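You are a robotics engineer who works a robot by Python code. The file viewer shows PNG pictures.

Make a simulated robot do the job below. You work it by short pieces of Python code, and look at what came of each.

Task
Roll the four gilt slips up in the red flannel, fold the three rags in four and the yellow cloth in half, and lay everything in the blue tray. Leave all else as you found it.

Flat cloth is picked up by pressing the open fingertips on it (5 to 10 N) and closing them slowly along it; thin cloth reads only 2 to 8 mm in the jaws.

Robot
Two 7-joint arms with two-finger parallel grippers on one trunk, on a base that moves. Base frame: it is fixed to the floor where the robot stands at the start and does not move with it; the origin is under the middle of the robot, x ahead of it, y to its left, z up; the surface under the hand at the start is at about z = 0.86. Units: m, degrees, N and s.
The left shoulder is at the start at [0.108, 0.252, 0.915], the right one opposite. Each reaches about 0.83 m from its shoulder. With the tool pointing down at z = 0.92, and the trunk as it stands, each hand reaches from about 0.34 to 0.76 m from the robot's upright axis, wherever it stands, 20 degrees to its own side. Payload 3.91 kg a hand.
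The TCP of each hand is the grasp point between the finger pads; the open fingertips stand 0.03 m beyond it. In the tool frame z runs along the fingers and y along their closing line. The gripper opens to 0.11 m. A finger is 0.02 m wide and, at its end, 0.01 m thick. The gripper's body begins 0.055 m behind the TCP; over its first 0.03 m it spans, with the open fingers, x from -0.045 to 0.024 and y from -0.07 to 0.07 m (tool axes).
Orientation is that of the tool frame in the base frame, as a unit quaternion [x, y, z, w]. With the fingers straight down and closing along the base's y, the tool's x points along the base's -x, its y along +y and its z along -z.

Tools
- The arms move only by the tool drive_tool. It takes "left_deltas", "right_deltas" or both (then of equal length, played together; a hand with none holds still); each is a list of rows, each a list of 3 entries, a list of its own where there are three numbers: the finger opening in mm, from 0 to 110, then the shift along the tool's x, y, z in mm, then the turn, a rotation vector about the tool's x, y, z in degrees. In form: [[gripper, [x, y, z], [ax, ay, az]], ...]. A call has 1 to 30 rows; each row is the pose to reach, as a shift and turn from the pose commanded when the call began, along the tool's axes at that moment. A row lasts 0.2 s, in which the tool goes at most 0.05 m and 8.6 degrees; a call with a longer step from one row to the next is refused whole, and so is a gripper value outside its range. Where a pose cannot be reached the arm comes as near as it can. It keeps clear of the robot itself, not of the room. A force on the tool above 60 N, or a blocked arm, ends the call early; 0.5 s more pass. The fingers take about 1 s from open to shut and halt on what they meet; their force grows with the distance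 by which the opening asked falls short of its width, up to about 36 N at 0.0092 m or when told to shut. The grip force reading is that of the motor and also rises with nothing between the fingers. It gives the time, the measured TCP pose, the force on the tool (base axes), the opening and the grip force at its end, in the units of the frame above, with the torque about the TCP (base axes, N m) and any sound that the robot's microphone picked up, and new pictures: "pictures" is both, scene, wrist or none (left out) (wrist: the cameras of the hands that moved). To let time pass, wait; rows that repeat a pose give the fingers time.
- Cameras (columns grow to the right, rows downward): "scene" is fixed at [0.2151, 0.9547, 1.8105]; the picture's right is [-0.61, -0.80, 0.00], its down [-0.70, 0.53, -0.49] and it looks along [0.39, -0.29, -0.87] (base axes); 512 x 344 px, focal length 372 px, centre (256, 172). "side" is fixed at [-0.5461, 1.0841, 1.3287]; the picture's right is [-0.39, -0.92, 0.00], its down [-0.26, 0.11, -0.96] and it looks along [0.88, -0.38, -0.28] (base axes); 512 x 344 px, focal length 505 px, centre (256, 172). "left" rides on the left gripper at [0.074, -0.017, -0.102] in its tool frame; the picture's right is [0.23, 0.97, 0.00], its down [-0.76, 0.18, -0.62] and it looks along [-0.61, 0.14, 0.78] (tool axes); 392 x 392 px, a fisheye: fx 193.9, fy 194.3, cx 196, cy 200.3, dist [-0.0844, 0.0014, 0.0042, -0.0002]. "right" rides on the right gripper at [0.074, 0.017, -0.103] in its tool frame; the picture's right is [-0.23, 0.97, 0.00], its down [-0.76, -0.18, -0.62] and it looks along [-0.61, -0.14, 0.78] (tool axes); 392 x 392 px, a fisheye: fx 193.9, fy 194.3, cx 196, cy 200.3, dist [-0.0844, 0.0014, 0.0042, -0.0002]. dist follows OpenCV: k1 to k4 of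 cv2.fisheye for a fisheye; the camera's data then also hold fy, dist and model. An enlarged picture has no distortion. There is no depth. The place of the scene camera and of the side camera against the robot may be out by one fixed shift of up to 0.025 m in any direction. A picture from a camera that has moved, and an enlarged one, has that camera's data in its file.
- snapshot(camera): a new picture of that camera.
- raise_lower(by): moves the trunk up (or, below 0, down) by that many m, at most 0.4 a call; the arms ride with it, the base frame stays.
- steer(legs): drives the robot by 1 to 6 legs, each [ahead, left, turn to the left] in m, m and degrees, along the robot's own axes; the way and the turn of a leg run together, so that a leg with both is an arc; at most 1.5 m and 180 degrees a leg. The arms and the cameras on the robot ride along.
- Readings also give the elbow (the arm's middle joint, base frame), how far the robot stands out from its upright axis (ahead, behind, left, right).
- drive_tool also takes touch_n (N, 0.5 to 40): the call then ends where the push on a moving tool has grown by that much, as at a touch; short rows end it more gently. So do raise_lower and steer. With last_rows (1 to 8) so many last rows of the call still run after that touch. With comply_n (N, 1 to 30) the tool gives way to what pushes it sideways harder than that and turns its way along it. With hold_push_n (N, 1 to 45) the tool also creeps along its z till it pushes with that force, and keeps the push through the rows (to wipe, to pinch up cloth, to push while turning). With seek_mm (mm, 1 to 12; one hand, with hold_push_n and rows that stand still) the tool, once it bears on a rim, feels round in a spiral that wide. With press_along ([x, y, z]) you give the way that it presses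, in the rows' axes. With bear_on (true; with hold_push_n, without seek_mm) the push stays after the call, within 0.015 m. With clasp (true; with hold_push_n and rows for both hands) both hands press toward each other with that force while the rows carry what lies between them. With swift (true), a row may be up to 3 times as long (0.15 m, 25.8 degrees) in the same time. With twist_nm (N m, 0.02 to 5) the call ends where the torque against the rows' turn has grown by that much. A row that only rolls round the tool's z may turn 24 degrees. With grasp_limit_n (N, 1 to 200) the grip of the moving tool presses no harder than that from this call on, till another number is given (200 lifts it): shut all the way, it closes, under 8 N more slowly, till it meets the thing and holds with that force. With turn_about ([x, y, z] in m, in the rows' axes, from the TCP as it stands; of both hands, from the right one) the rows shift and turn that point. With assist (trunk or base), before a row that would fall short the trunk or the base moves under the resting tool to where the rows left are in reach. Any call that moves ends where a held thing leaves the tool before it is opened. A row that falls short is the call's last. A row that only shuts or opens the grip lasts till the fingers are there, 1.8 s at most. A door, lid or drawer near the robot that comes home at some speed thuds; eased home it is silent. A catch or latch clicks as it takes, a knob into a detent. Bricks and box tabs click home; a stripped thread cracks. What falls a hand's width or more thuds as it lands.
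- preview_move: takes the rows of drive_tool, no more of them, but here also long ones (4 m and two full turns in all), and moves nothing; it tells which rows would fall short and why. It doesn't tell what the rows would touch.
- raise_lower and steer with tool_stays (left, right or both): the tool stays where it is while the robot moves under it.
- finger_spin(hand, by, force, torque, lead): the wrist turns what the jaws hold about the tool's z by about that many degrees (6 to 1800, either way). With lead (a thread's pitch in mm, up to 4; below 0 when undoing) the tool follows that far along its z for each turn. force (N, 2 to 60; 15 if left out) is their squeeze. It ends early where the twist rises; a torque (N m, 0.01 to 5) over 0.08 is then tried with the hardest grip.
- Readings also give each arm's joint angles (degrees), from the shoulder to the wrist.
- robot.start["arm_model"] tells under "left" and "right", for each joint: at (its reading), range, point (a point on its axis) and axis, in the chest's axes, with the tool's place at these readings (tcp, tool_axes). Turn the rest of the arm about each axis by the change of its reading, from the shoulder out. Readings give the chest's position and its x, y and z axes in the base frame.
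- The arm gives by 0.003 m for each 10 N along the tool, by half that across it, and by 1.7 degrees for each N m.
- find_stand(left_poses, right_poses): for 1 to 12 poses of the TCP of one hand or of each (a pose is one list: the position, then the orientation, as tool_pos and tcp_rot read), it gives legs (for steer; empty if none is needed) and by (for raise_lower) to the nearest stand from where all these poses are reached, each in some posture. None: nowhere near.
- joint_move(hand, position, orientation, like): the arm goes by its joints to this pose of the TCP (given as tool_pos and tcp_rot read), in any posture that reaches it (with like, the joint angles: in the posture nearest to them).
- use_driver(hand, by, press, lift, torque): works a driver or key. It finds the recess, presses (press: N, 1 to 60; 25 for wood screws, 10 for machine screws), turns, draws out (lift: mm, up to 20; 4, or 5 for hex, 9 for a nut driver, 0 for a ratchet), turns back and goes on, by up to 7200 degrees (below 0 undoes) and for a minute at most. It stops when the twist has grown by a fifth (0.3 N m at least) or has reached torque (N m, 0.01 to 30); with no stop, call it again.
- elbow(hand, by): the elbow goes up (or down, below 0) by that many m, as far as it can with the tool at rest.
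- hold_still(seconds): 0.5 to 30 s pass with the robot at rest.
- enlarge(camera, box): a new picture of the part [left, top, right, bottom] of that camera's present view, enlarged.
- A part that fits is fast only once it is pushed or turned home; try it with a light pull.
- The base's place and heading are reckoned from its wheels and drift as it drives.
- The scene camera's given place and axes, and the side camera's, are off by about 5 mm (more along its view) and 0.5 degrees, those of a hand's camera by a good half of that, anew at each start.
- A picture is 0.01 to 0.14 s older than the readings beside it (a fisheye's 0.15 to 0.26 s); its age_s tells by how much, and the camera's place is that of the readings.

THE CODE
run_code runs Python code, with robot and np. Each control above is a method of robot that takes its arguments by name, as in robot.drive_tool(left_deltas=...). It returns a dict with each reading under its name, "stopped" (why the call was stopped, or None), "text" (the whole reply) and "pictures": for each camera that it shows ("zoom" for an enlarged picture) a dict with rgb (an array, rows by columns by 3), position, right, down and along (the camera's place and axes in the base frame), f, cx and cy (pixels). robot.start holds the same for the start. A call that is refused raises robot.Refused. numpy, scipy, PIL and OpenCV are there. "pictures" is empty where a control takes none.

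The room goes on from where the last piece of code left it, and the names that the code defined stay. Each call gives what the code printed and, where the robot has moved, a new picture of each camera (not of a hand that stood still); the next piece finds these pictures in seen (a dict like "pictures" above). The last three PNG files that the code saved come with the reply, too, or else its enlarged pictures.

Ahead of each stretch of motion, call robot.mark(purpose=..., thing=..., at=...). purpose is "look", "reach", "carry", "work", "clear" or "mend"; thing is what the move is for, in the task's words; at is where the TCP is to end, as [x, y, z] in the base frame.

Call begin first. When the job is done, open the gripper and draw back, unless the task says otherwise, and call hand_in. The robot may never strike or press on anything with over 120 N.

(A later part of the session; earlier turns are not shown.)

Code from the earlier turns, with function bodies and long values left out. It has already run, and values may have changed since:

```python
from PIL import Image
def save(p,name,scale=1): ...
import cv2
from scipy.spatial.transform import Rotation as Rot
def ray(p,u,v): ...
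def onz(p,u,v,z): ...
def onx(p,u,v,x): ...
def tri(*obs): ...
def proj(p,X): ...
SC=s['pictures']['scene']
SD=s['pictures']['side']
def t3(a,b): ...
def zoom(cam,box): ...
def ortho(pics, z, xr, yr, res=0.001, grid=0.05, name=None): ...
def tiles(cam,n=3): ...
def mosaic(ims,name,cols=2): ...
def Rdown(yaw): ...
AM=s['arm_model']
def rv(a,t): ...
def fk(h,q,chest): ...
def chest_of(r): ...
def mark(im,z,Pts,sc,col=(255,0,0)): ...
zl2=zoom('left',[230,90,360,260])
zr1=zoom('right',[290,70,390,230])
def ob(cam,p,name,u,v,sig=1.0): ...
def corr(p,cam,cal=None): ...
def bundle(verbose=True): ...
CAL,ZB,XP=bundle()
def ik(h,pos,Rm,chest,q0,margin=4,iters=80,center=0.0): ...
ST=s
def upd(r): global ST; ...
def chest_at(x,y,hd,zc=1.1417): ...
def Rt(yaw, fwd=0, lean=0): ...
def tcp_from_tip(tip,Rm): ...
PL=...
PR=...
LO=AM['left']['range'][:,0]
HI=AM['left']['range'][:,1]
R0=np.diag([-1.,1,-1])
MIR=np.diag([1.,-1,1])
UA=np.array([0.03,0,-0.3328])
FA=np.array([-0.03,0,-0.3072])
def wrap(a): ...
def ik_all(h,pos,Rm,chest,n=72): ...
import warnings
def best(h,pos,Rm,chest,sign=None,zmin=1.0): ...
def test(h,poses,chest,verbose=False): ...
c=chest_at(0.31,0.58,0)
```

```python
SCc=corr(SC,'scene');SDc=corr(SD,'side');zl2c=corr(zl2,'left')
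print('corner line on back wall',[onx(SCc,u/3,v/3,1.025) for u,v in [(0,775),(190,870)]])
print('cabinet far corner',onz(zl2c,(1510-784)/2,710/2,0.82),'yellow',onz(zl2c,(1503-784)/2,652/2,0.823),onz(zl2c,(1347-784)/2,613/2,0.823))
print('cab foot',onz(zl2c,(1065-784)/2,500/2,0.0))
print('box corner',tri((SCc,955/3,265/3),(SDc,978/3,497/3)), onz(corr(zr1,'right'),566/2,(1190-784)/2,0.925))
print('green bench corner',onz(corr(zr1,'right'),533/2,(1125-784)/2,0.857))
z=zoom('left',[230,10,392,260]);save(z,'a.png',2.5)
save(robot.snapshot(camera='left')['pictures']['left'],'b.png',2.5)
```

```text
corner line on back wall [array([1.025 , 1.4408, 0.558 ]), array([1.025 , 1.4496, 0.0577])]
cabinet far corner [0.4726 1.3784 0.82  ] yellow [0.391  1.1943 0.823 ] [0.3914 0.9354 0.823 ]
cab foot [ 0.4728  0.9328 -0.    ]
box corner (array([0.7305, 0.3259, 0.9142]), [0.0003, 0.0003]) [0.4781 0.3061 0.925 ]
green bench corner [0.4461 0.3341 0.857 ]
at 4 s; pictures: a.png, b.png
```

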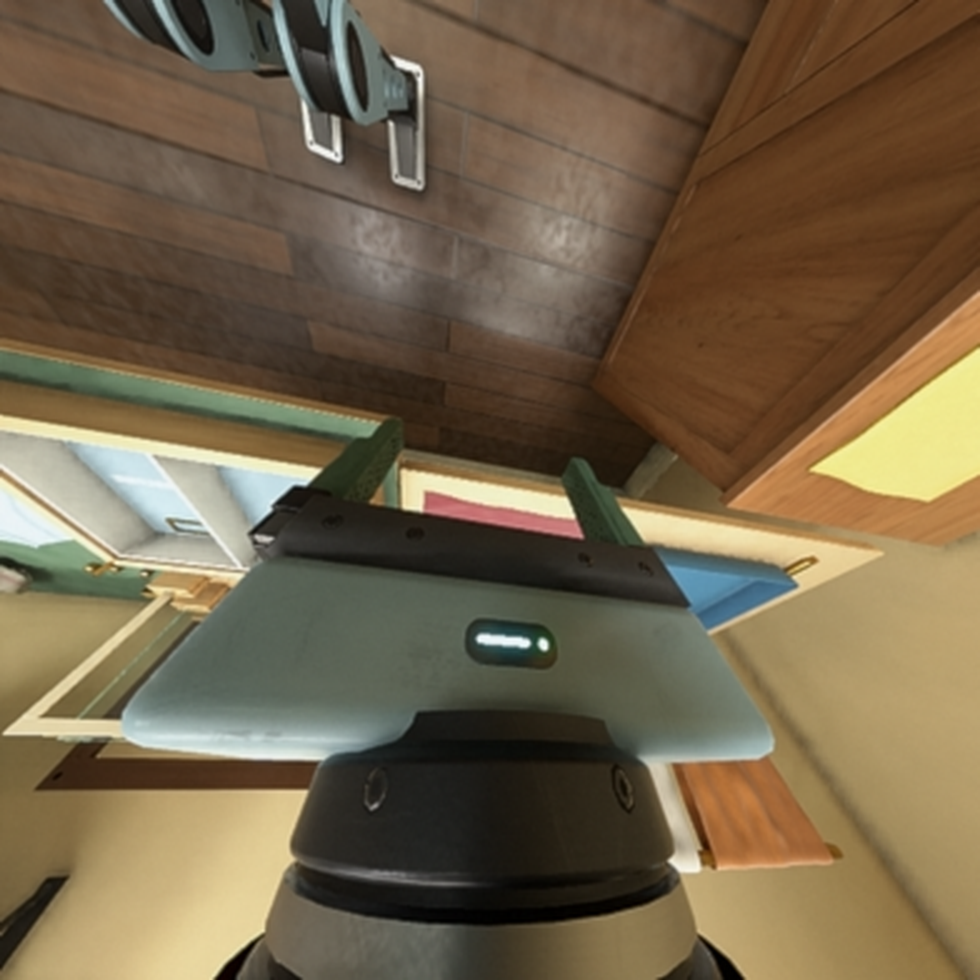

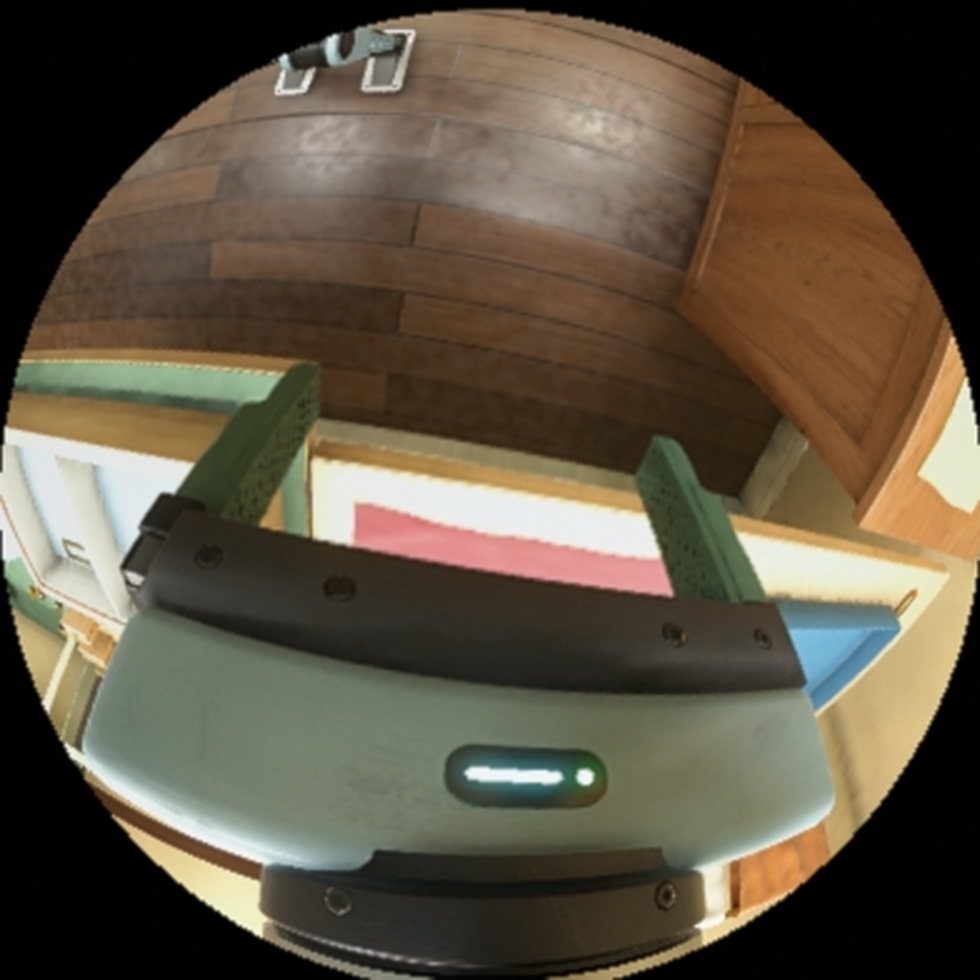

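```python
from scipy.interpolate import PchipInterpolator, CubicSpline
from scipy.spatial.transform import Slerp
def pose(h): return np.array(ST[h+'_tool_pos']),Rot.from_quat(ST[h+'_tcp_rot']).as_matrix()
def tip(h): p,R=pose(h);return p+0.03*R[:,2]
def goto_base(x,y,hd,**kw):
    x0,y0,h0=ST['robot x, y, heading'];c,s_=np.cos(np.radians(h0)),np.sin(np.radians(h0))
    d=np.array([c*(x-x0)+s_*(y-y0),-s_*(x-x0)+c*(y-y0)]);th=np.radians(wrap(hd-h0))
    if abs(th)>1e-3:
        V=np.array([[np.sin(th)/th,-(1-np.cos(th))/th],[(1-np.cos(th))/th,np.sin(th)/th]]);d=np.linalg.solve(V,d)
    return upd(robot.steer(legs=[[float(d[0]),float(d[1]),float(np.degrees(th))]],**kw))
def brief(r,hs=('left','right')):
    if r.get('stopped'):print('STOPPED',r['stopped'])
    for h in hs:
        print(h,'tip',tip(h),'w %.1f'%(ST[h+'_gripper_width']*1000),'gf',ST[h+'_grip_force'],'F',ST[h+'_contact_force'],'q',np.round(ST[h+'_joint angles']).astype(int),'elb',np.round(ST[h+'_elbow'],2))
    known=('clock','left_','right_','trunk travel','robot x','stands out','chest ')
    for l in r['text'].split('\n'):
        if not l.startswith(known):print('  |',l)
robot.mark(purpose='reach',thing='gilt slips',at=[0.90,0.522,0.89])
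r=goto_base(0.30,0.59,0.2);print(r['text'])
```

```text
clock: 9.6
left_tool_pos: [0.6891, 1.0241, 1.0067]
left_tcp_rot: [-0.004, 1.0, -0.002, -0.002]
left_contact_force: [0.0, 0.1, 0.1]
left_wrist_torque: [-0.02, 0.01, 0.0]
left_gripper_width: 0.1099
left_grip_force: 0.0
left_joint angles: [20.8, 119.5, -1.0, 118.8, 113.5, -70.0, 26.2]
left_elbow: [0.4149, 1.1278, 1.2922]
right_tool_pos: [0.8006, 0.5966, 1.0809]
right_tcp_rot: [-0.004, 1.0, 0.0, -0.001]
right_contact_force: [-0.1, -0.1, 0.1]
right_wrist_torque: [0.02, 0.0, 0.0]
right_gripper_width: 0.1099
right_grip_force: 0.0
right_joint angles: [139.9, 8.6, -96.9, 81.4, -67.2, 90.3, -108.9]
right_elbow: [0.6778, 0.3141, 1.2582]
trunk travel left (down, up): [-0.396, 0.118]
robot x, y, heading: [0.3021, 0.587, 0.1]
stands out: [0.54, 0.29, 0.62, 0.34]
chest position: [0.3502, 0.5856, 1.1417]
chest axes: [[0.8898, 0.002, -0.4563], [-0.0022, 1.0, 0.0002], [0.4563, 0.0008, 0.8898]]
at 10 s; pictures: scene, right, left, side
```

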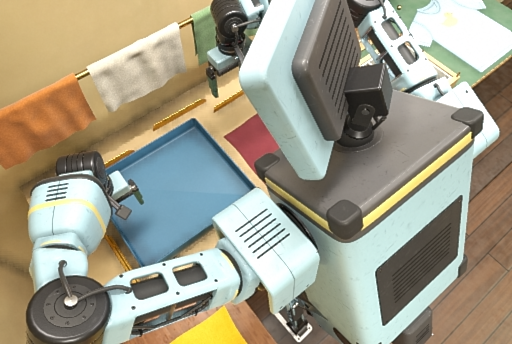

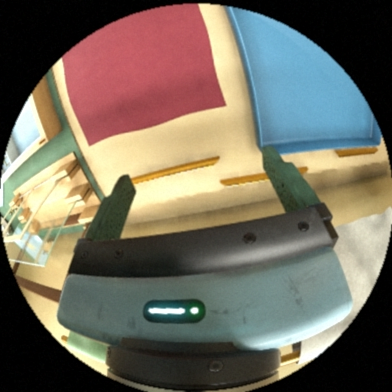

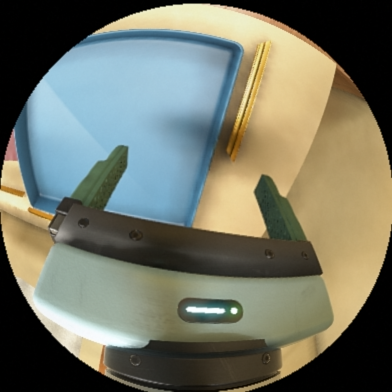

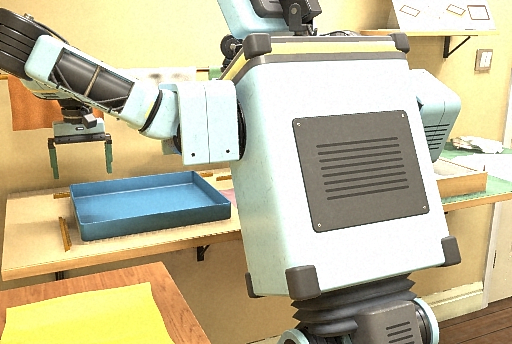

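```python
def wshots(h,boxes=([60,20,330,290],[110,60,280,230])):
    return [corr(robot.snapshot(camera=h)['pictures'][h],h)]+[corr(zoom(h,b),h) for b in boxes]
WR=wshots('right',([60,30,200,170],[160,30,300,170],[110,110,230,230],[200,110,320,230],[290,100,390,200]))
WL=wshots('left',([190,20,330,170],[0,150,100,250]))
ortho(WR,0.857,(0.6,1.02),(0.3,1.13),res=0.0007,grid=0.02,name='a.png')
ortho(WL,0.857,(0.48,1.0),(0.65,1.22),res=0.0007,grid=0.02,name='b.png')
```

```text
at 10 s; pictures: a.png, b.png
```

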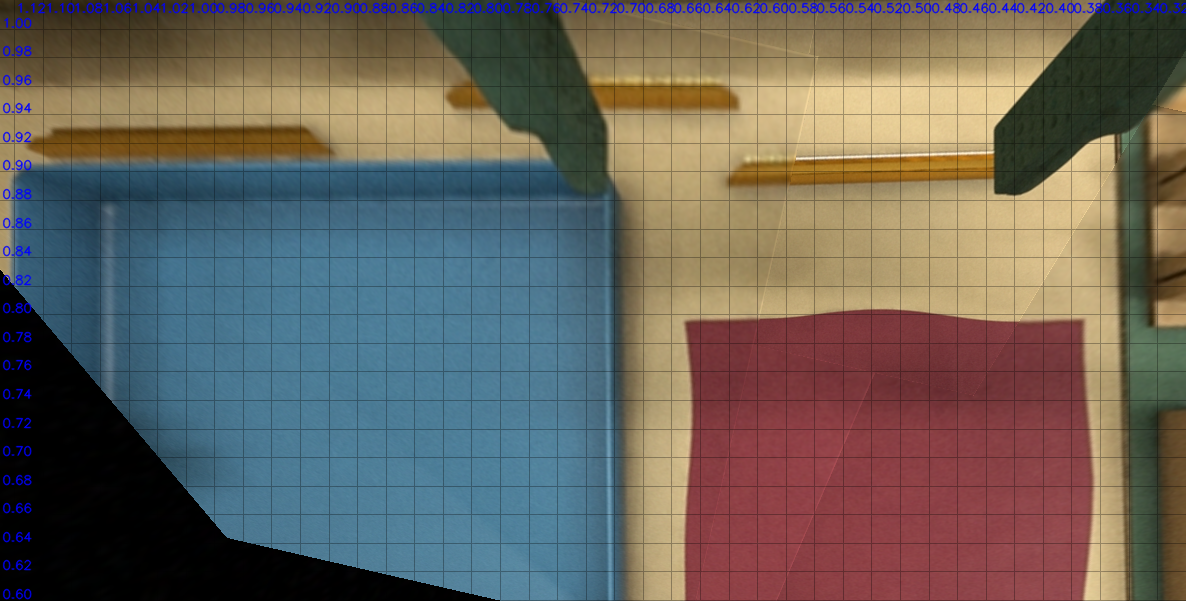

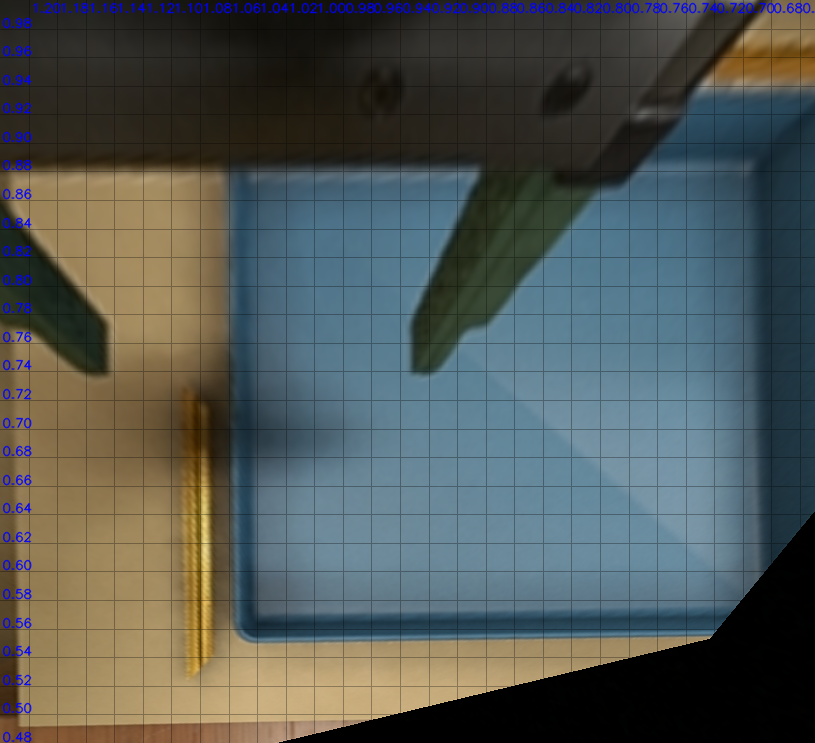

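```python
OFF=np.array([0.001,0.019,0])
def curve(h,wps,start=None):
    # wps: list of (tip, R, grip); returns function of u in[0,1] and its cost length
    p0,Rc=start if start is not None else pose(h)
    P=[p0+0.03*Rc[:,2]]+[np.array(w[0],float) for w in wps];Rs=[Rc]+[w[1] for w in wps]
    G=[GR[h]]+[w[2] for w in wps]
    return P,Rs,G
GR={'left':110,'right':110}
def seglen(P,Rs,vl,va):
    return np.array([max(np.linalg.norm((P[i+1]-0.03*Rs[i+1][:,2])-(P[i]-0.03*Rs[i][:,2]))/vl,np.linalg.norm(P[i+1]-P[i])/vl,np.degrees(Rot.from_matrix(Rs[i+1]@Rs[i].T).magnitude())/va,0.3) for i in range(len(P)-1)])
def make_rows(plans,vl=0.04,va=7.5,ease=True,starts=None,hold=0):
    cur={h:curve(h,w,(starts or {}).get(h)) for h,w in plans.items()}
    L=np.max([seglen(c[0],c[1],vl,va) for c in cur.values()],axis=0);t=np.concatenate([[0],np.cumsum(L)])
    n=max(1,int(np.ceil(t[-1]+(1.0 if ease and t[-1]>1.5 else 0))))
    while True:
        if ease and n>=4:
            w=np.ones(n);w[0]=0.6;w[-1]=0.45
            if n>=8:w[-2]=0.85
        else:w=np.ones(n)
        us=np.cumsum(w)/w.sum()*t[-1];us[-1]=t[-1];out={};ok=True;world={}
        for h,(P,Rs,G) in cur.items():
            pp=PchipInterpolator(t,np.array(P))(us);RR=Slerp(t,Rot.from_matrix(Rs))(np.clip(us,0,t[-1])).as_matrix();gg=np.interp(us,t,G)
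            pp=pp-0.03*RR[:,:,2];world[h]=list(zip(pp,RR,gg))
            p0=P[0]-0.03*Rs[0][:,2];allp=np.vstack([p0,pp]);allR=Rot.from_matrix(np.concatenate([[Rs[0]],RR]))
            if np.linalg.norm(np.diff(allp,axis=0),axis=1).max()>0.049 or np.degrees((allR[1:]*allR[:-1].inv()).magnitude()).max()>8.45: ok=False
            out[h]=[[float(g),[float(v) for v in Rs[0].T@(p-p0)*1000],[float(v) for v in np.degrees(Rot.from_matrix(Rs[0].T@R).as_rotvec())]] for p,R,g in world[h]]
            out[h]+= [out[h][-1]]*hold
        if ok:return out,world
        n+=1
def preview(plans,**kw):
    rows,_=make_rows(plans,**kw);n=len(next(iter(rows.values())))
    if n>30:
        idx=np.unique(np.linspace(0,n-1,30).round().astype(int));rows={h:[r[i] for i in idx] for h,r in rows.items()}
    t=robot.preview_move(**{h+'_deltas':r for h,r in rows.items()})['text'];print('preview',n,'rows:',t);return t
def go(plans,vl=0.04,va=7.5,ease=True,hold=0,starts=None,quiet=False,check=True,**kw):
    rows,world=make_rows(plans,vl,va,ease,starts,hold);n=len(next(iter(rows.values())))
    assert n<=30,n
    if check:
        t=robot.preview_move(**{h+'_deltas':r for h,r in rows.items()})['text']
        if 'fall short' in t and 'no row' not in t: raise RuntimeError(t)
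    r=upd(robot.drive_tool(**{h+'_deltas':x for h,x in rows.items()},**kw))
    for h in plans: GR[h]=plans[h][-1][2]
    if not quiet: brief(r,list(plans))
    return r
def grip(gs,n=1,quiet=False,**kw):
    r=upd(robot.drive_tool(**{h+'_deltas':[[float(g),[0,0,0],[0,0,0]]]*n for h,g in gs.items()},**kw));GR.update(gs)
    if not quiet: brief(r,list(gs))
    return r
R1=Rt(-88,10)
plan={'right':[([0.85,0.56,0.965],Rt(-50,8),60),([0.893,0.541,0.90],R1,36)]}
print(preview(plan))
c=chest_of(ST);print(test('right',[('s1',[0.901,0.541,0.858],R1),('pl',[0.705,0.531,0.86],Rt(-90,10)),('s2',[0.952,0.734,0.858],Rt(-90,8,-45)),('pl2',[0.705,0.531,0.87],Rt(-90,8,-45))],c,True))
```

```text
preview 13 rows: every row is in reach
every row is in reach
s1 (array([103.,  14., -79.,  77.,  66., -90., 149.]), array([0.69, 0.29, 1.06])) (array([115.,  14., -98.,  77., -99.,  77., -27.]), array([0.7 , 0.28, 1.12]))
pl (array([ 150.,    7., -134.,  122.,   91.,  -44., -164.]), array([0.66, 0.32, 1.3 ])) (array([ 106.,   25.,  -90.,  122., -111.,   93.,    7.]), array([0.68, 0.22, 1.07]))
s2 (array([105.,  -5., -88.,  38., 116., -49., 114.]), array([0.69, 0.39, 1.06])) (array([105.,  -5., -88.,  38., -64.,  49., -66.]), array([0.69, 0.39, 1.06]))
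pl2 (array([ 81.,  51., -70., 128.,  76., -51., 156.]), array([0.56, 0.09, 1.  ])) (array([  81.,   51.,  -70.,  128., -104.,   51.,  -24.]), array([0.56, 0.09, 1.  ]))
s1:22/36 pl:7/21 s2:18/18 pl2:16/16
at 10 s; pictures: scene, side
```

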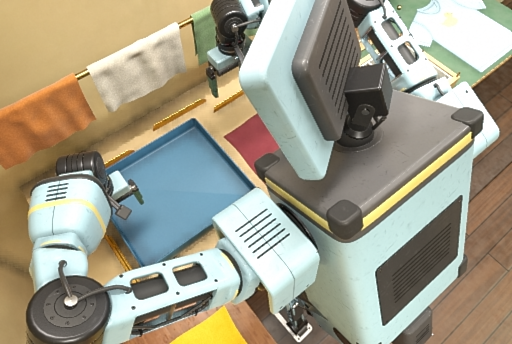

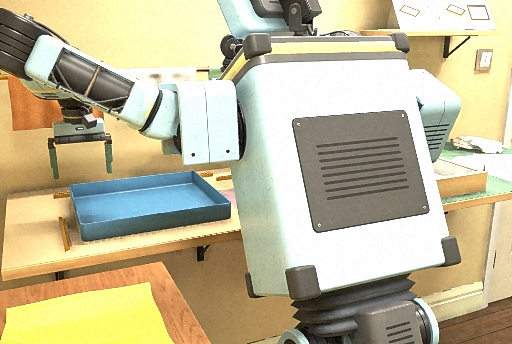

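```python
robot.mark(purpose='reach',thing='gilt slip',at=[0.896,0.541,0.89])
r=go({'right':[([0.845,0.56,0.965],Rt(-50,8),60),([0.893,0.541,0.895],Rt(-88,12),34)]})
def draw(p,Pts,col=(0,255,0),line=True,sc=2,im=None):
    if im is None: im=cv2.resize(p['rgb'],None,fx=sc,fy=sc,interpolation=cv2.INTER_CUBIC)
    uv=proj(p,Pts)*sc
    for i,a in enumerate(uv):
        if line and i>0: cv2.line(im,tuple(np.round(uv[i-1]).astype(int)),tuple(np.round(a).astype(int)),col,1,cv2.LINE_AA)
        if not line: cv2.circle(im,tuple(np.round(a).astype(int)),3,col,-1)
    return im
def fingers(h):
    p,R=pose(h);w=ST[h+'_gripper_width']/2
    return [np.array([p+R@[x,sg*w,z] for x,z in[(0.01,0),(0.01,0.03),(-0.01,0.03),(-0.01,0)]]) for sg in(1,-1)]
W=wshots('right',([90,40,290,240],))
ortho(W,0.869,(0.84,0.96),(0.42,0.68),res=0.0003,grid=0.01,name='a.png')
im=None
for f in fingers('right'): im=draw(W[1],f,im=im)
save(im,'b.png')
```

```text
right tip [0.8936 0.5415 0.8947] w 32.9 gf 0.1 F [0.1, 0.0, 0.5] q [ 132   12 -115   82  -84   66  -24] elb [0.69 0.29 1.2 ]
  | right joints allow a turn about the tool's z of: [210.0, -140.0]
at 13 s; pictures: scene, right, side, a.png, b.png
```

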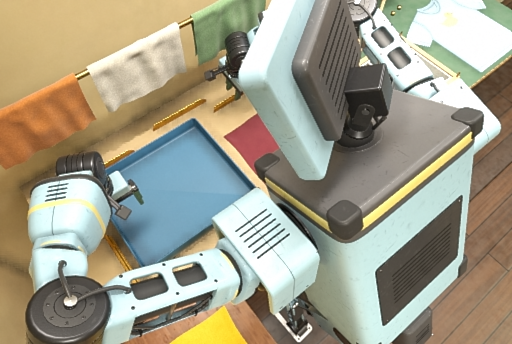

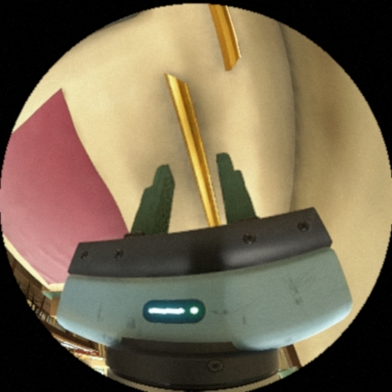

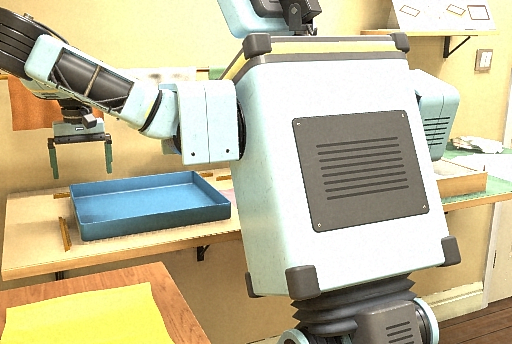

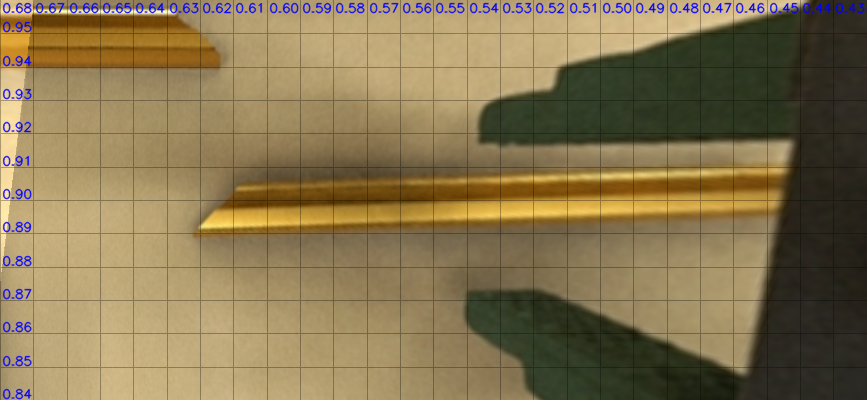

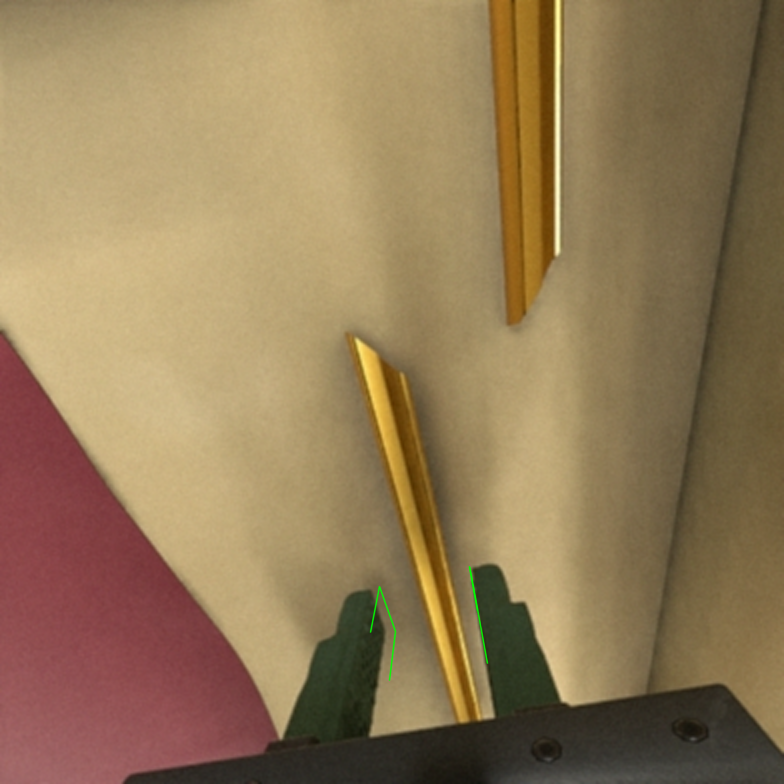

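```python
zr=zoom('right',[150,130,250,210]);zl=zoom('left',[90,120,300,230])
ims=[]
for h,z in(('right',zr),('left',zl)):
    z=corr(z,h);im=None
    for f in fingers(h): im=draw(z,f,im=im,sc=2)
    print(h,z['f'],proj(z,[f[1] for f in fingers(h)])*2);ims.append(im)
mosaic(ims,'a.png')
ortho(W,0.857,(0.66,1.0),(0.36,0.80),res=0.0005,grid=0.02,name='b.png')
```

```text
right 694.7 [[496.7588 288.3985]
 [190.0527 355.2619]]
left 286.3 [[606.9941 401.4743]
 [188.1518 311.2552]]
at 13 s; pictures: a.png, b.png
```

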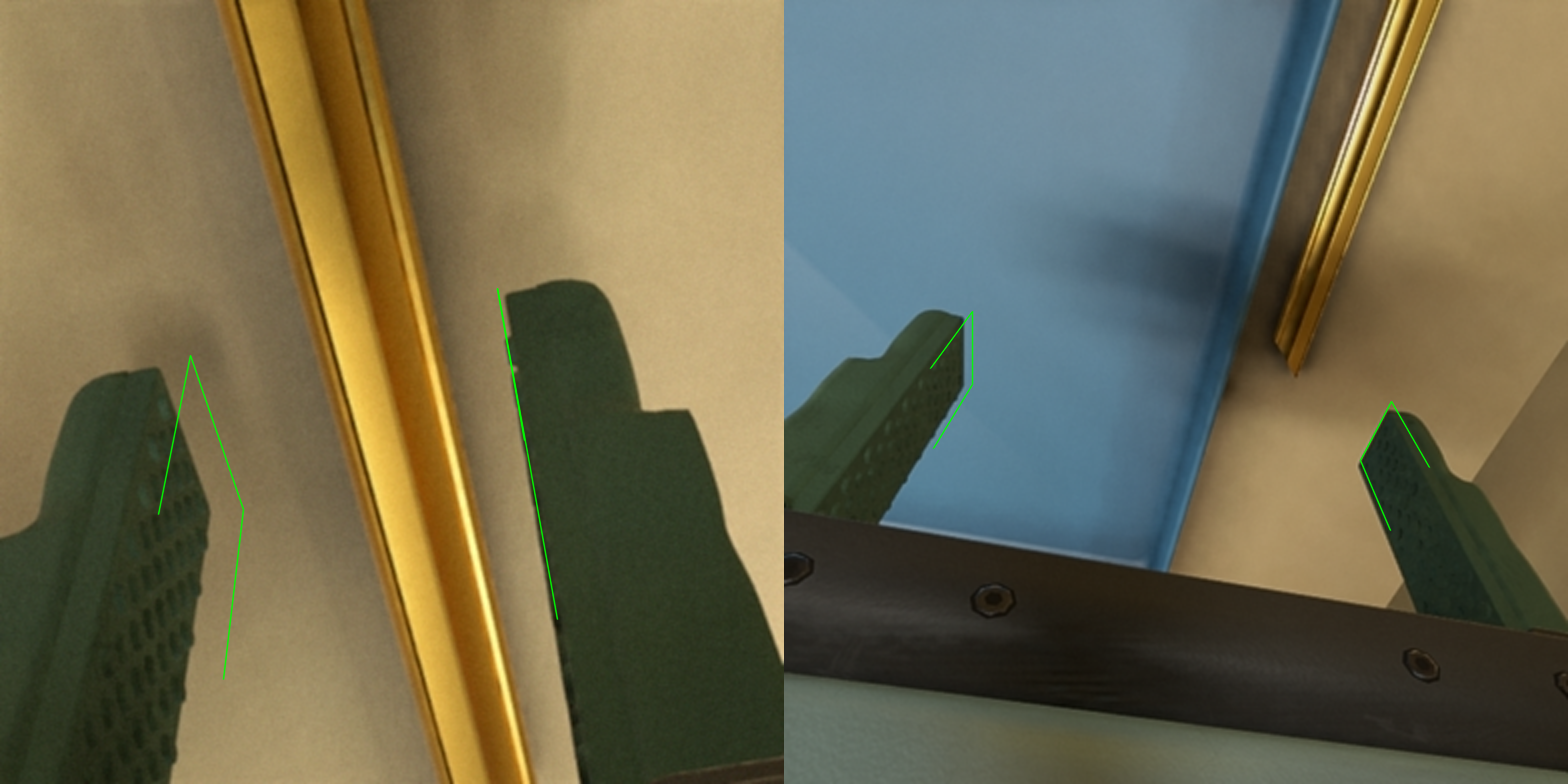

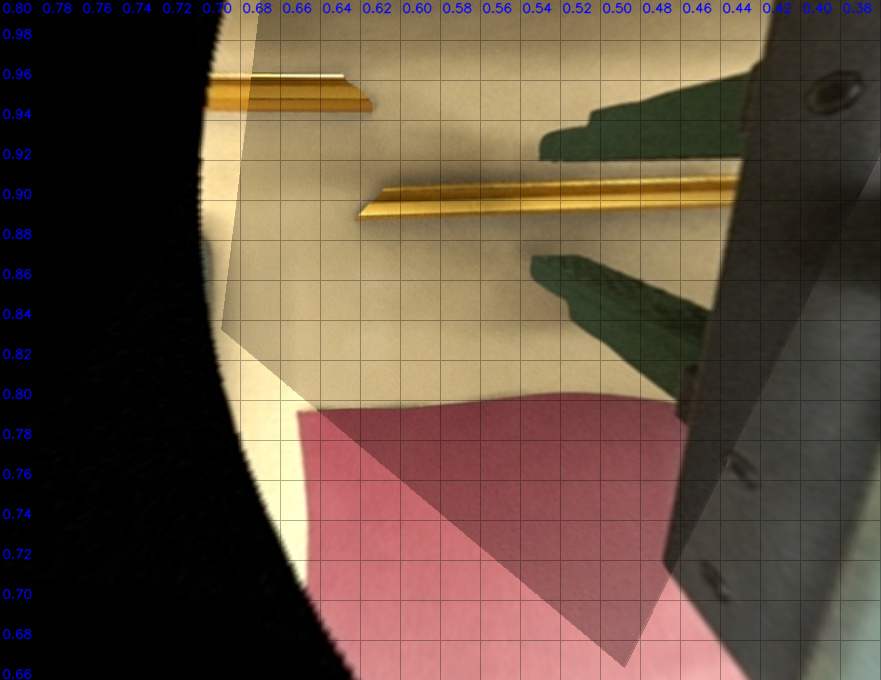

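```python
CAL['right']=(np.array([0.0006,0.0002,0.0003]),CAL['right'][1]);CAL['left']=(np.array([0.001,0.0006,-0.0015]),CAL['left'][1])
R1=Rt(-88.3,9)
r=go({'right':[([0.8995,0.538,0.872],R1,28),([0.903,0.538,0.850],R1,28)]},vl=0.012,touch_n=2.5)
```

```text
STOPPED stopped in row 4 (right hand): the force on the tool changed by as much as was asked; the commanded pose now lies on the row's line, as far along as the tool got
right tip [0.9006 0.5384 0.8632] w 29.2 gf 0.2 F [-0.2, 0.3, 0.6] q [ 127   11 -115   76  -83   66  -28] elb [0.7  0.3  1.18]
  | right joints allow a turn about the tool's z of: [200.0, -140.0]
  | stopped in row 4 (right hand): the force on the tool changed by as much as was asked; the commanded pose now lies on the row's line, as far along as the tool got
at 15 s; pictures: scene, right, side
```

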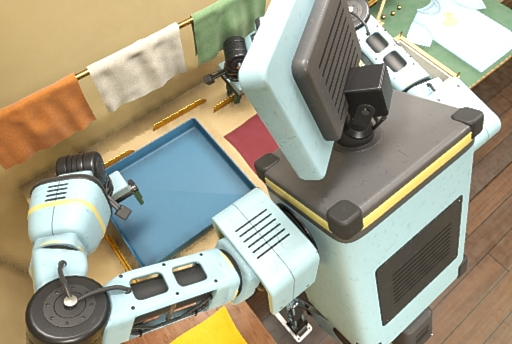

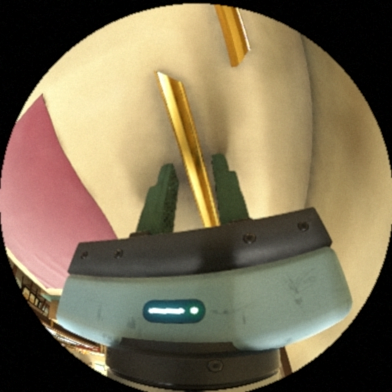

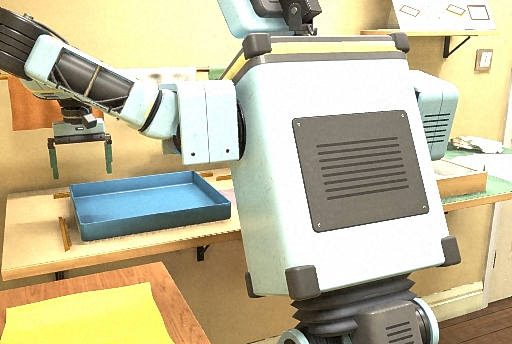

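```python
W2=wshots('right',([90,40,290,240],[140,120,260,220]))
ortho(W2,0.869,(0.84,0.96),(0.42,0.68),res=0.0003,grid=0.01,name='a.png')
mosaic([cv2.resize(p['rgb'],None,fx=2,fy=2,interpolation=cv2.INTER_CUBIC) for p in (W[1],W2[1],W2[2])],'b.png')
```

```text
at 15 s; pictures: a.png, b.png
```

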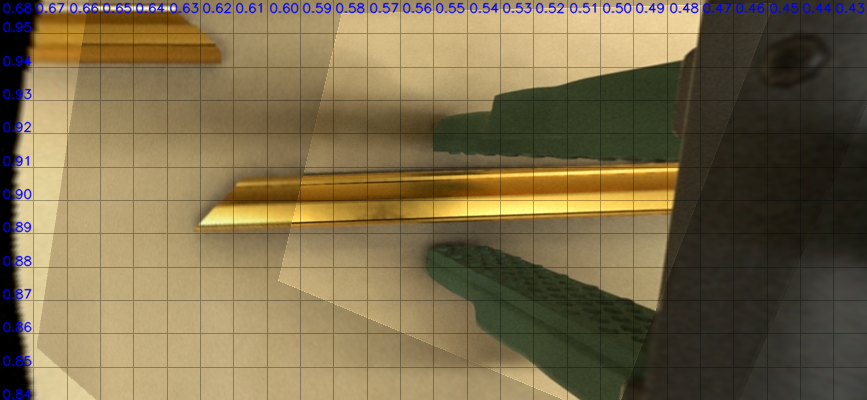

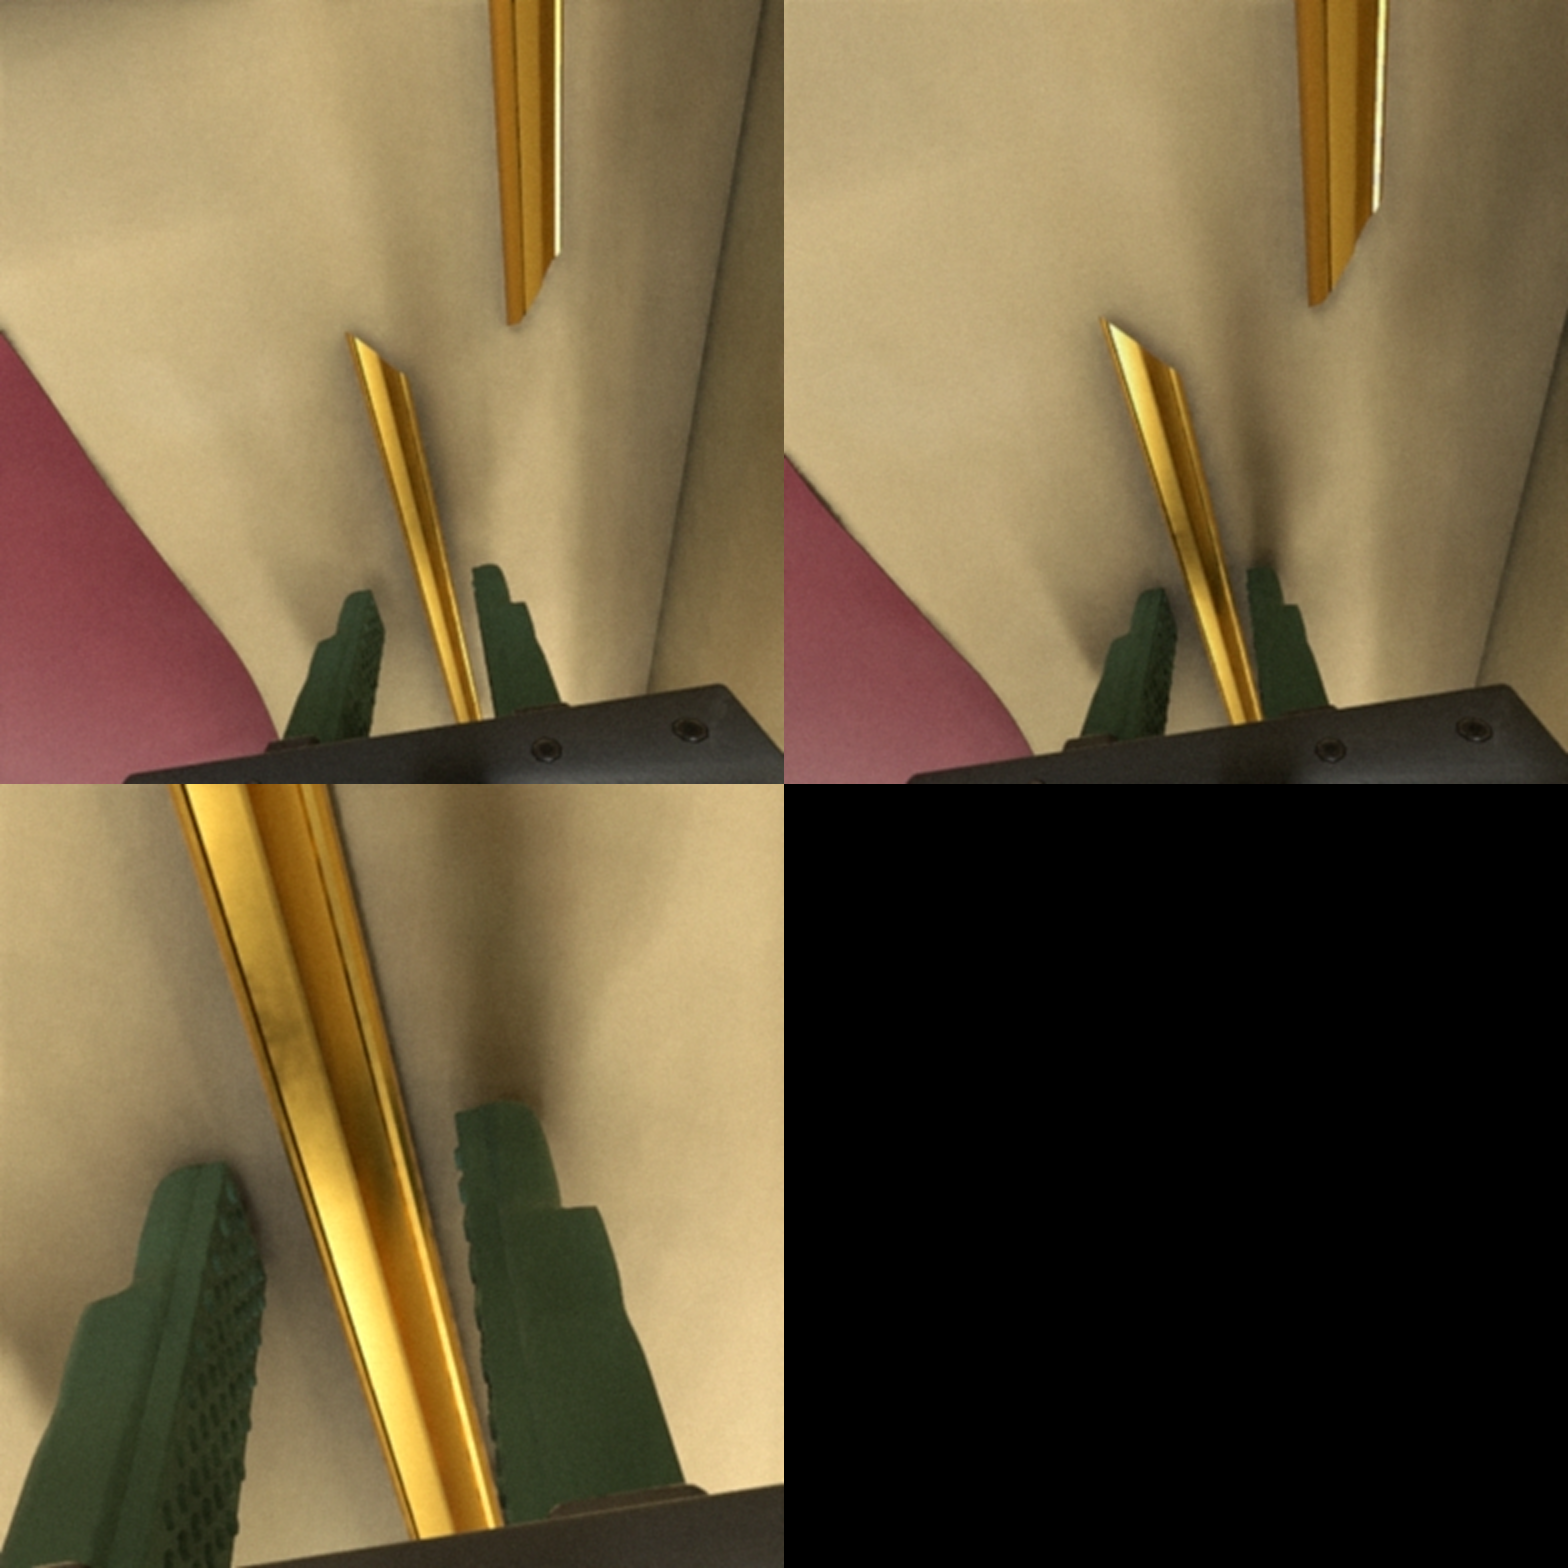

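```python
print(tri((W[1],507/2,324/2),(W2[1],527/2,306/2)),tri((W[1],558/2,255/2),(W2[1],596/2,208/2)))
t=tip('right');R1=pose('right')[1]
r=go({'right':[(t+[0.0012,0,-0.0008],R1,20)]},quiet=True,grasp_limit_n=12)
r=grip({'right':0},grasp_limit_n=12)
if ST['right_gripper_width']>0.008:
    robot.mark(purpose='carry',thing='gilt slip',at=[0.70,0.53,0.893])
    t=tip('right')
    r=go({'right':[(t+[-0.004,0,0.015],R1,0),([0.84,0.535,0.90],R1,0),([0.74,0.53,0.895],Rt(-89.5,9),0),([0.705,0.529,0.880],Rt(-90,9),0)]})
    W=wshots('right',([90,40,290,240],))
    ortho(W,0.859,(0.56,0.86),(0.40,0.72),res=0.0005,grid=0.02,name='a.png')
```

```text
(array([0.9697, 0.6148, 0.7895]), [0.0004, 0.0004]) (array([0.956 , 0.6271, 0.8723]), [0.0008, 0.0008])
right tip [0.9021 0.538  0.8632] w 15.5 gf 10.1 F [-0.9, -0.3, 2.5] q [ 127   11 -115   76  -83   66  -28] elb [0.7  0.3  1.18]
  | right joints allow a turn about the tool's z of: [200.0, -140.0]
right tip [0.7048 0.5292 0.8797] w 15.5 gf 10.2 F [0.2, 0.0, 0.0] q [ 138   19 -117  122  -93   65   12] elb [0.68 0.25 1.23]
  | right joints allow a turn about the tool's z of: [160.0, -180.0]
at 18 s; pictures: scene, right, side, a.png
```

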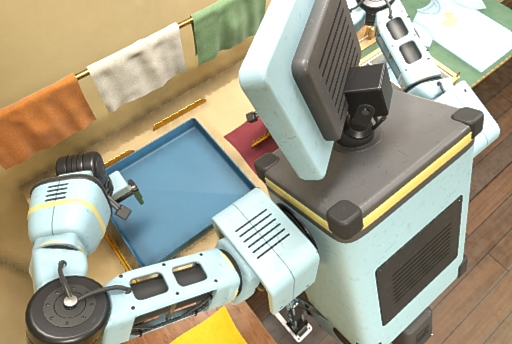

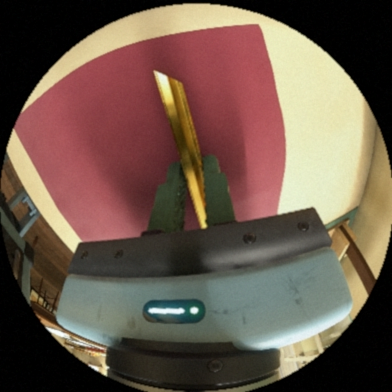

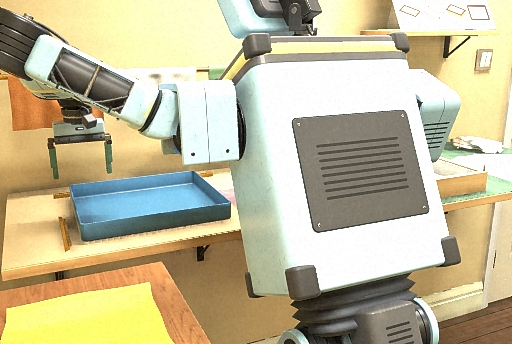

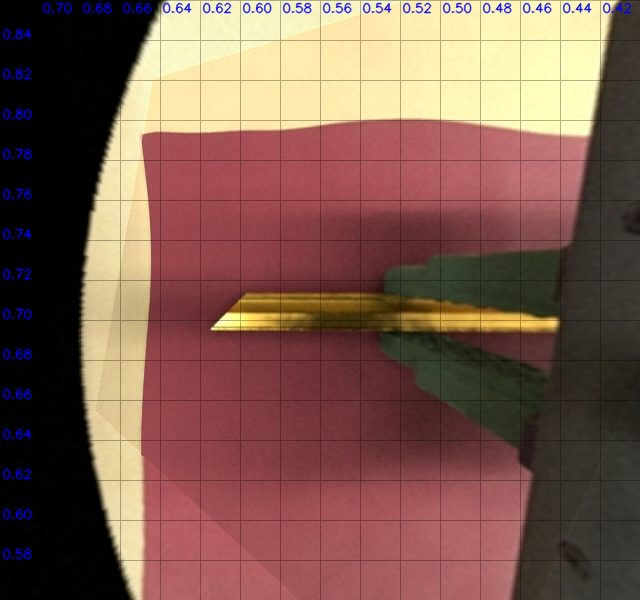

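```python
WL2=wshots('left',([190,20,330,170],))
a=WL[1]['rgb'];b=WL2[1]['rgb']
print(cv2.phaseCorrelate(cv2.cvtColor(a,cv2.COLOR_RGB2GRAY).astype(np.float32),cv2.cvtColor(b,cv2.COLOR_RGB2GRAY).astype(np.float32)),WL[1]['position'],WL2[1]['position'],ST['robot x, y, heading'],ST['chest position'])
def fixed(cam,box):
    p=corr(zoom(cam,box),cam);p['position']=p['position']+OFF;return p
z=fixed('scene',[200,90,290,180]);p_,R_=pose('right')
im=draw(z,[W[0]['position']],line=False,sc=2)
im=draw(z,[XP['flannel BL']+OFF,p_+R_@[0.094,0,0.022]],line=False,im=im,col=(255,255,0))
save(im,'b.png')
for q in W: print(q['position'],q['along'],q['f'],q['cx'],q['cy'])
ortho(W[:1],0.859,(0.5,0.86),(0.40,0.72),res=0.0005,grid=0.02,name='a.png')
save(W[1],'c.png',2)
```

```text
((-0.058115236209914656, 0.4362594758197531), 0.9601287533521652) [0.6173 1.0062 1.1125] [0.6164 1.0077 1.1115] [0.3022, 0.5871, 0.1] [0.3505, 0.5861, 1.1421]
[0.702 0.603 1.013] [-0.0219 -0.6116 -0.7908] 193.9 196.0 200.3
[0.702 0.603 1.013] [-0.0219 -0.6116 -0.7908] 202.7 214.2 333.2
at 18 s; pictures: b.png, a.png, c.png
```

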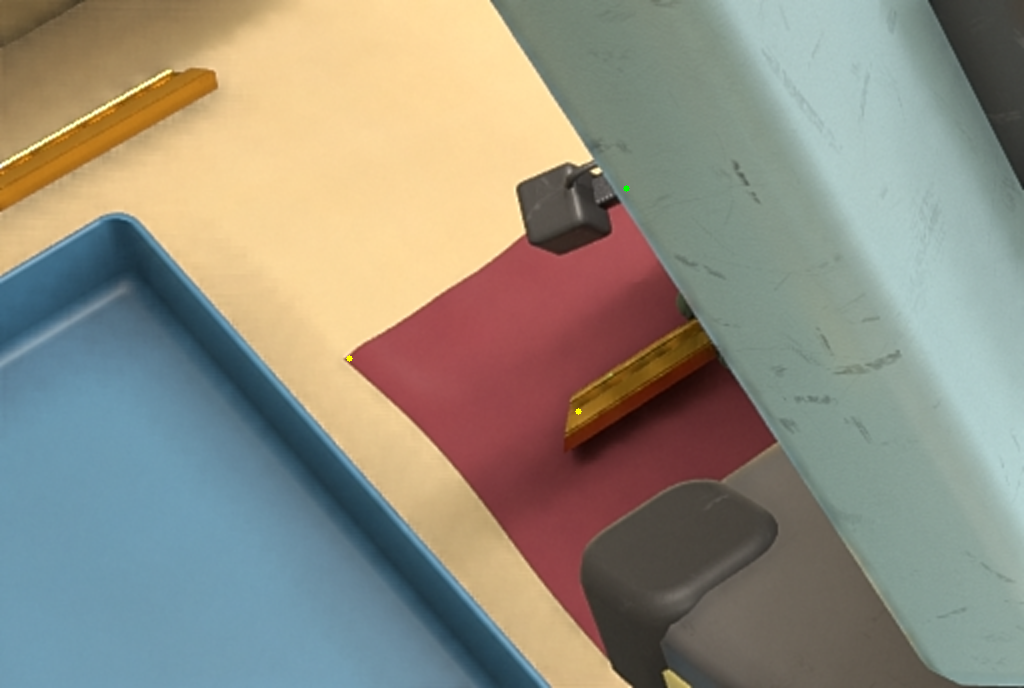

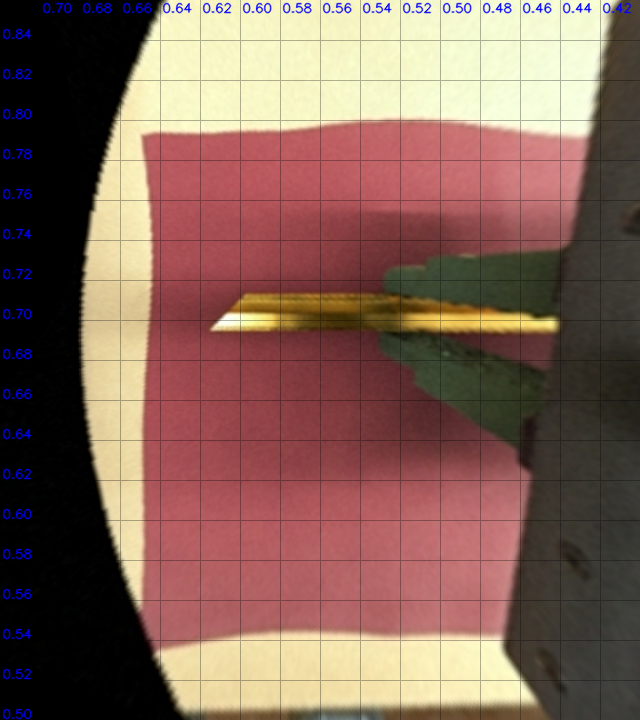

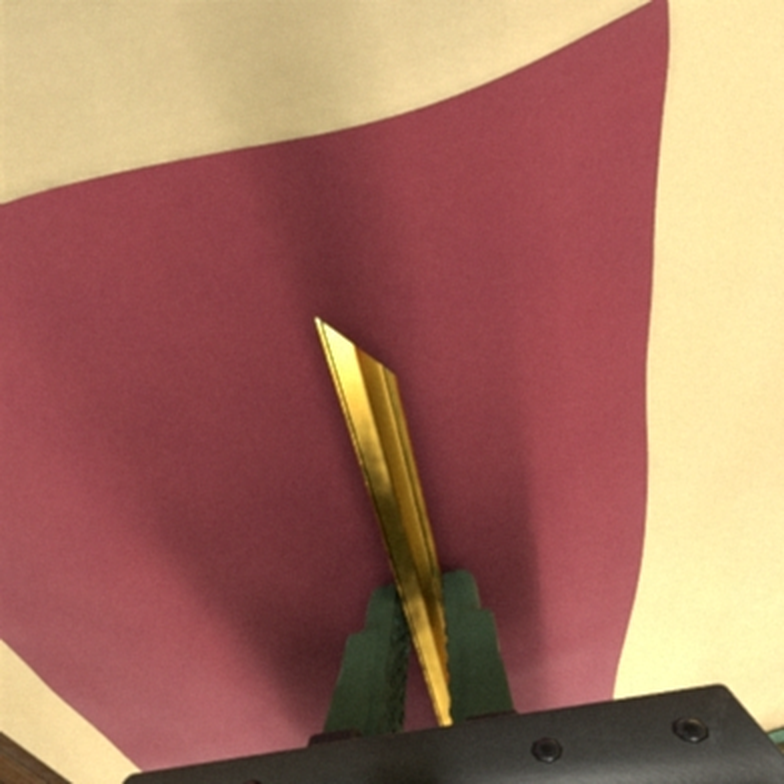

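```python
OFF=np.array([0.0,0.001,0])
_ortho=ortho
def ortho(pics,z,xr,yr,res=0.001,grid=0.05,name=None):
    raw=_ortho(pics,z,xr,yr,res,None,None);out=raw.copy();ov=out.copy()
    gxs=np.arange(np.ceil(xr[0]/grid-1e-6)*grid,xr[1],grid);gys=np.arange(np.ceil(yr[0]/grid-1e-6)*grid,yr[1],grid)
    for gx in gxs: r=int(round((xr[1]-gx)/res));cv2.line(ov,(0,r),(out.shape[1],r),(0,0,0),1)
    for gy in gys: c=int(round((yr[1]-gy)/res));cv2.line(ov,(c,0),(c,out.shape[0]),(0,0,0),1)
    out=cv2.addWeighted(ov,0.25,out,0.75,0);out=cv2.copyMakeBorder(out,0,22,0,44,cv2.BORDER_CONSTANT,value=(255,255,255));H,Wd=raw.shape[:2]
    st=max(1,int(np.ceil(40/(grid/res))))
    for gx in gxs: r=int(round((xr[1]-gx)/res));cv2.line(out,(Wd,r),(Wd+5,r),(0,0,0),1);cv2.putText(out,'%.2f'%gx,(Wd+7,r+4),0,0.42,(0,0,0),1,cv2.LINE_AA)
    for gy in gys[::st]: c=int(round((yr[1]-gy)/res));cv2.line(out,(c,H),(c,H+6),(0,0,0),1);cv2.putText(out,'%.2f'%gy,(c-15,H+18),0,0.42,(0,0,0),1,cv2.LINE_AA)
    if name: Image.fromarray(out).save(name)
    return out
R1=Rt(-90,9)
r=go({'right':[([0.7055,0.528,0.860],R1,0)]},vl=0.008,touch_n=2)
ZA=tip('right')[2]
```

```text
STOPPED stopped in row 4 (right hand): the force on the tool changed by as much as was asked; the commanded pose now lies on the row's line, as far along as the tool got
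right tip [0.7054 0.5283 0.8634] w 15.5 gf 9.7 F [0.0, -0.2, 0.9] q [ 136   19 -118  122  -96   64   13] elb [0.68 0.25 1.22]
  | right joints allow a turn about the tool's z of: [160.0, -180.0]
  | stopped in row 4 (right hand): the force on the tool changed by as much as was asked; the commanded pose now lies on the row's line, as far along as the tool got
at 20 s; pictures: scene, right, side
```

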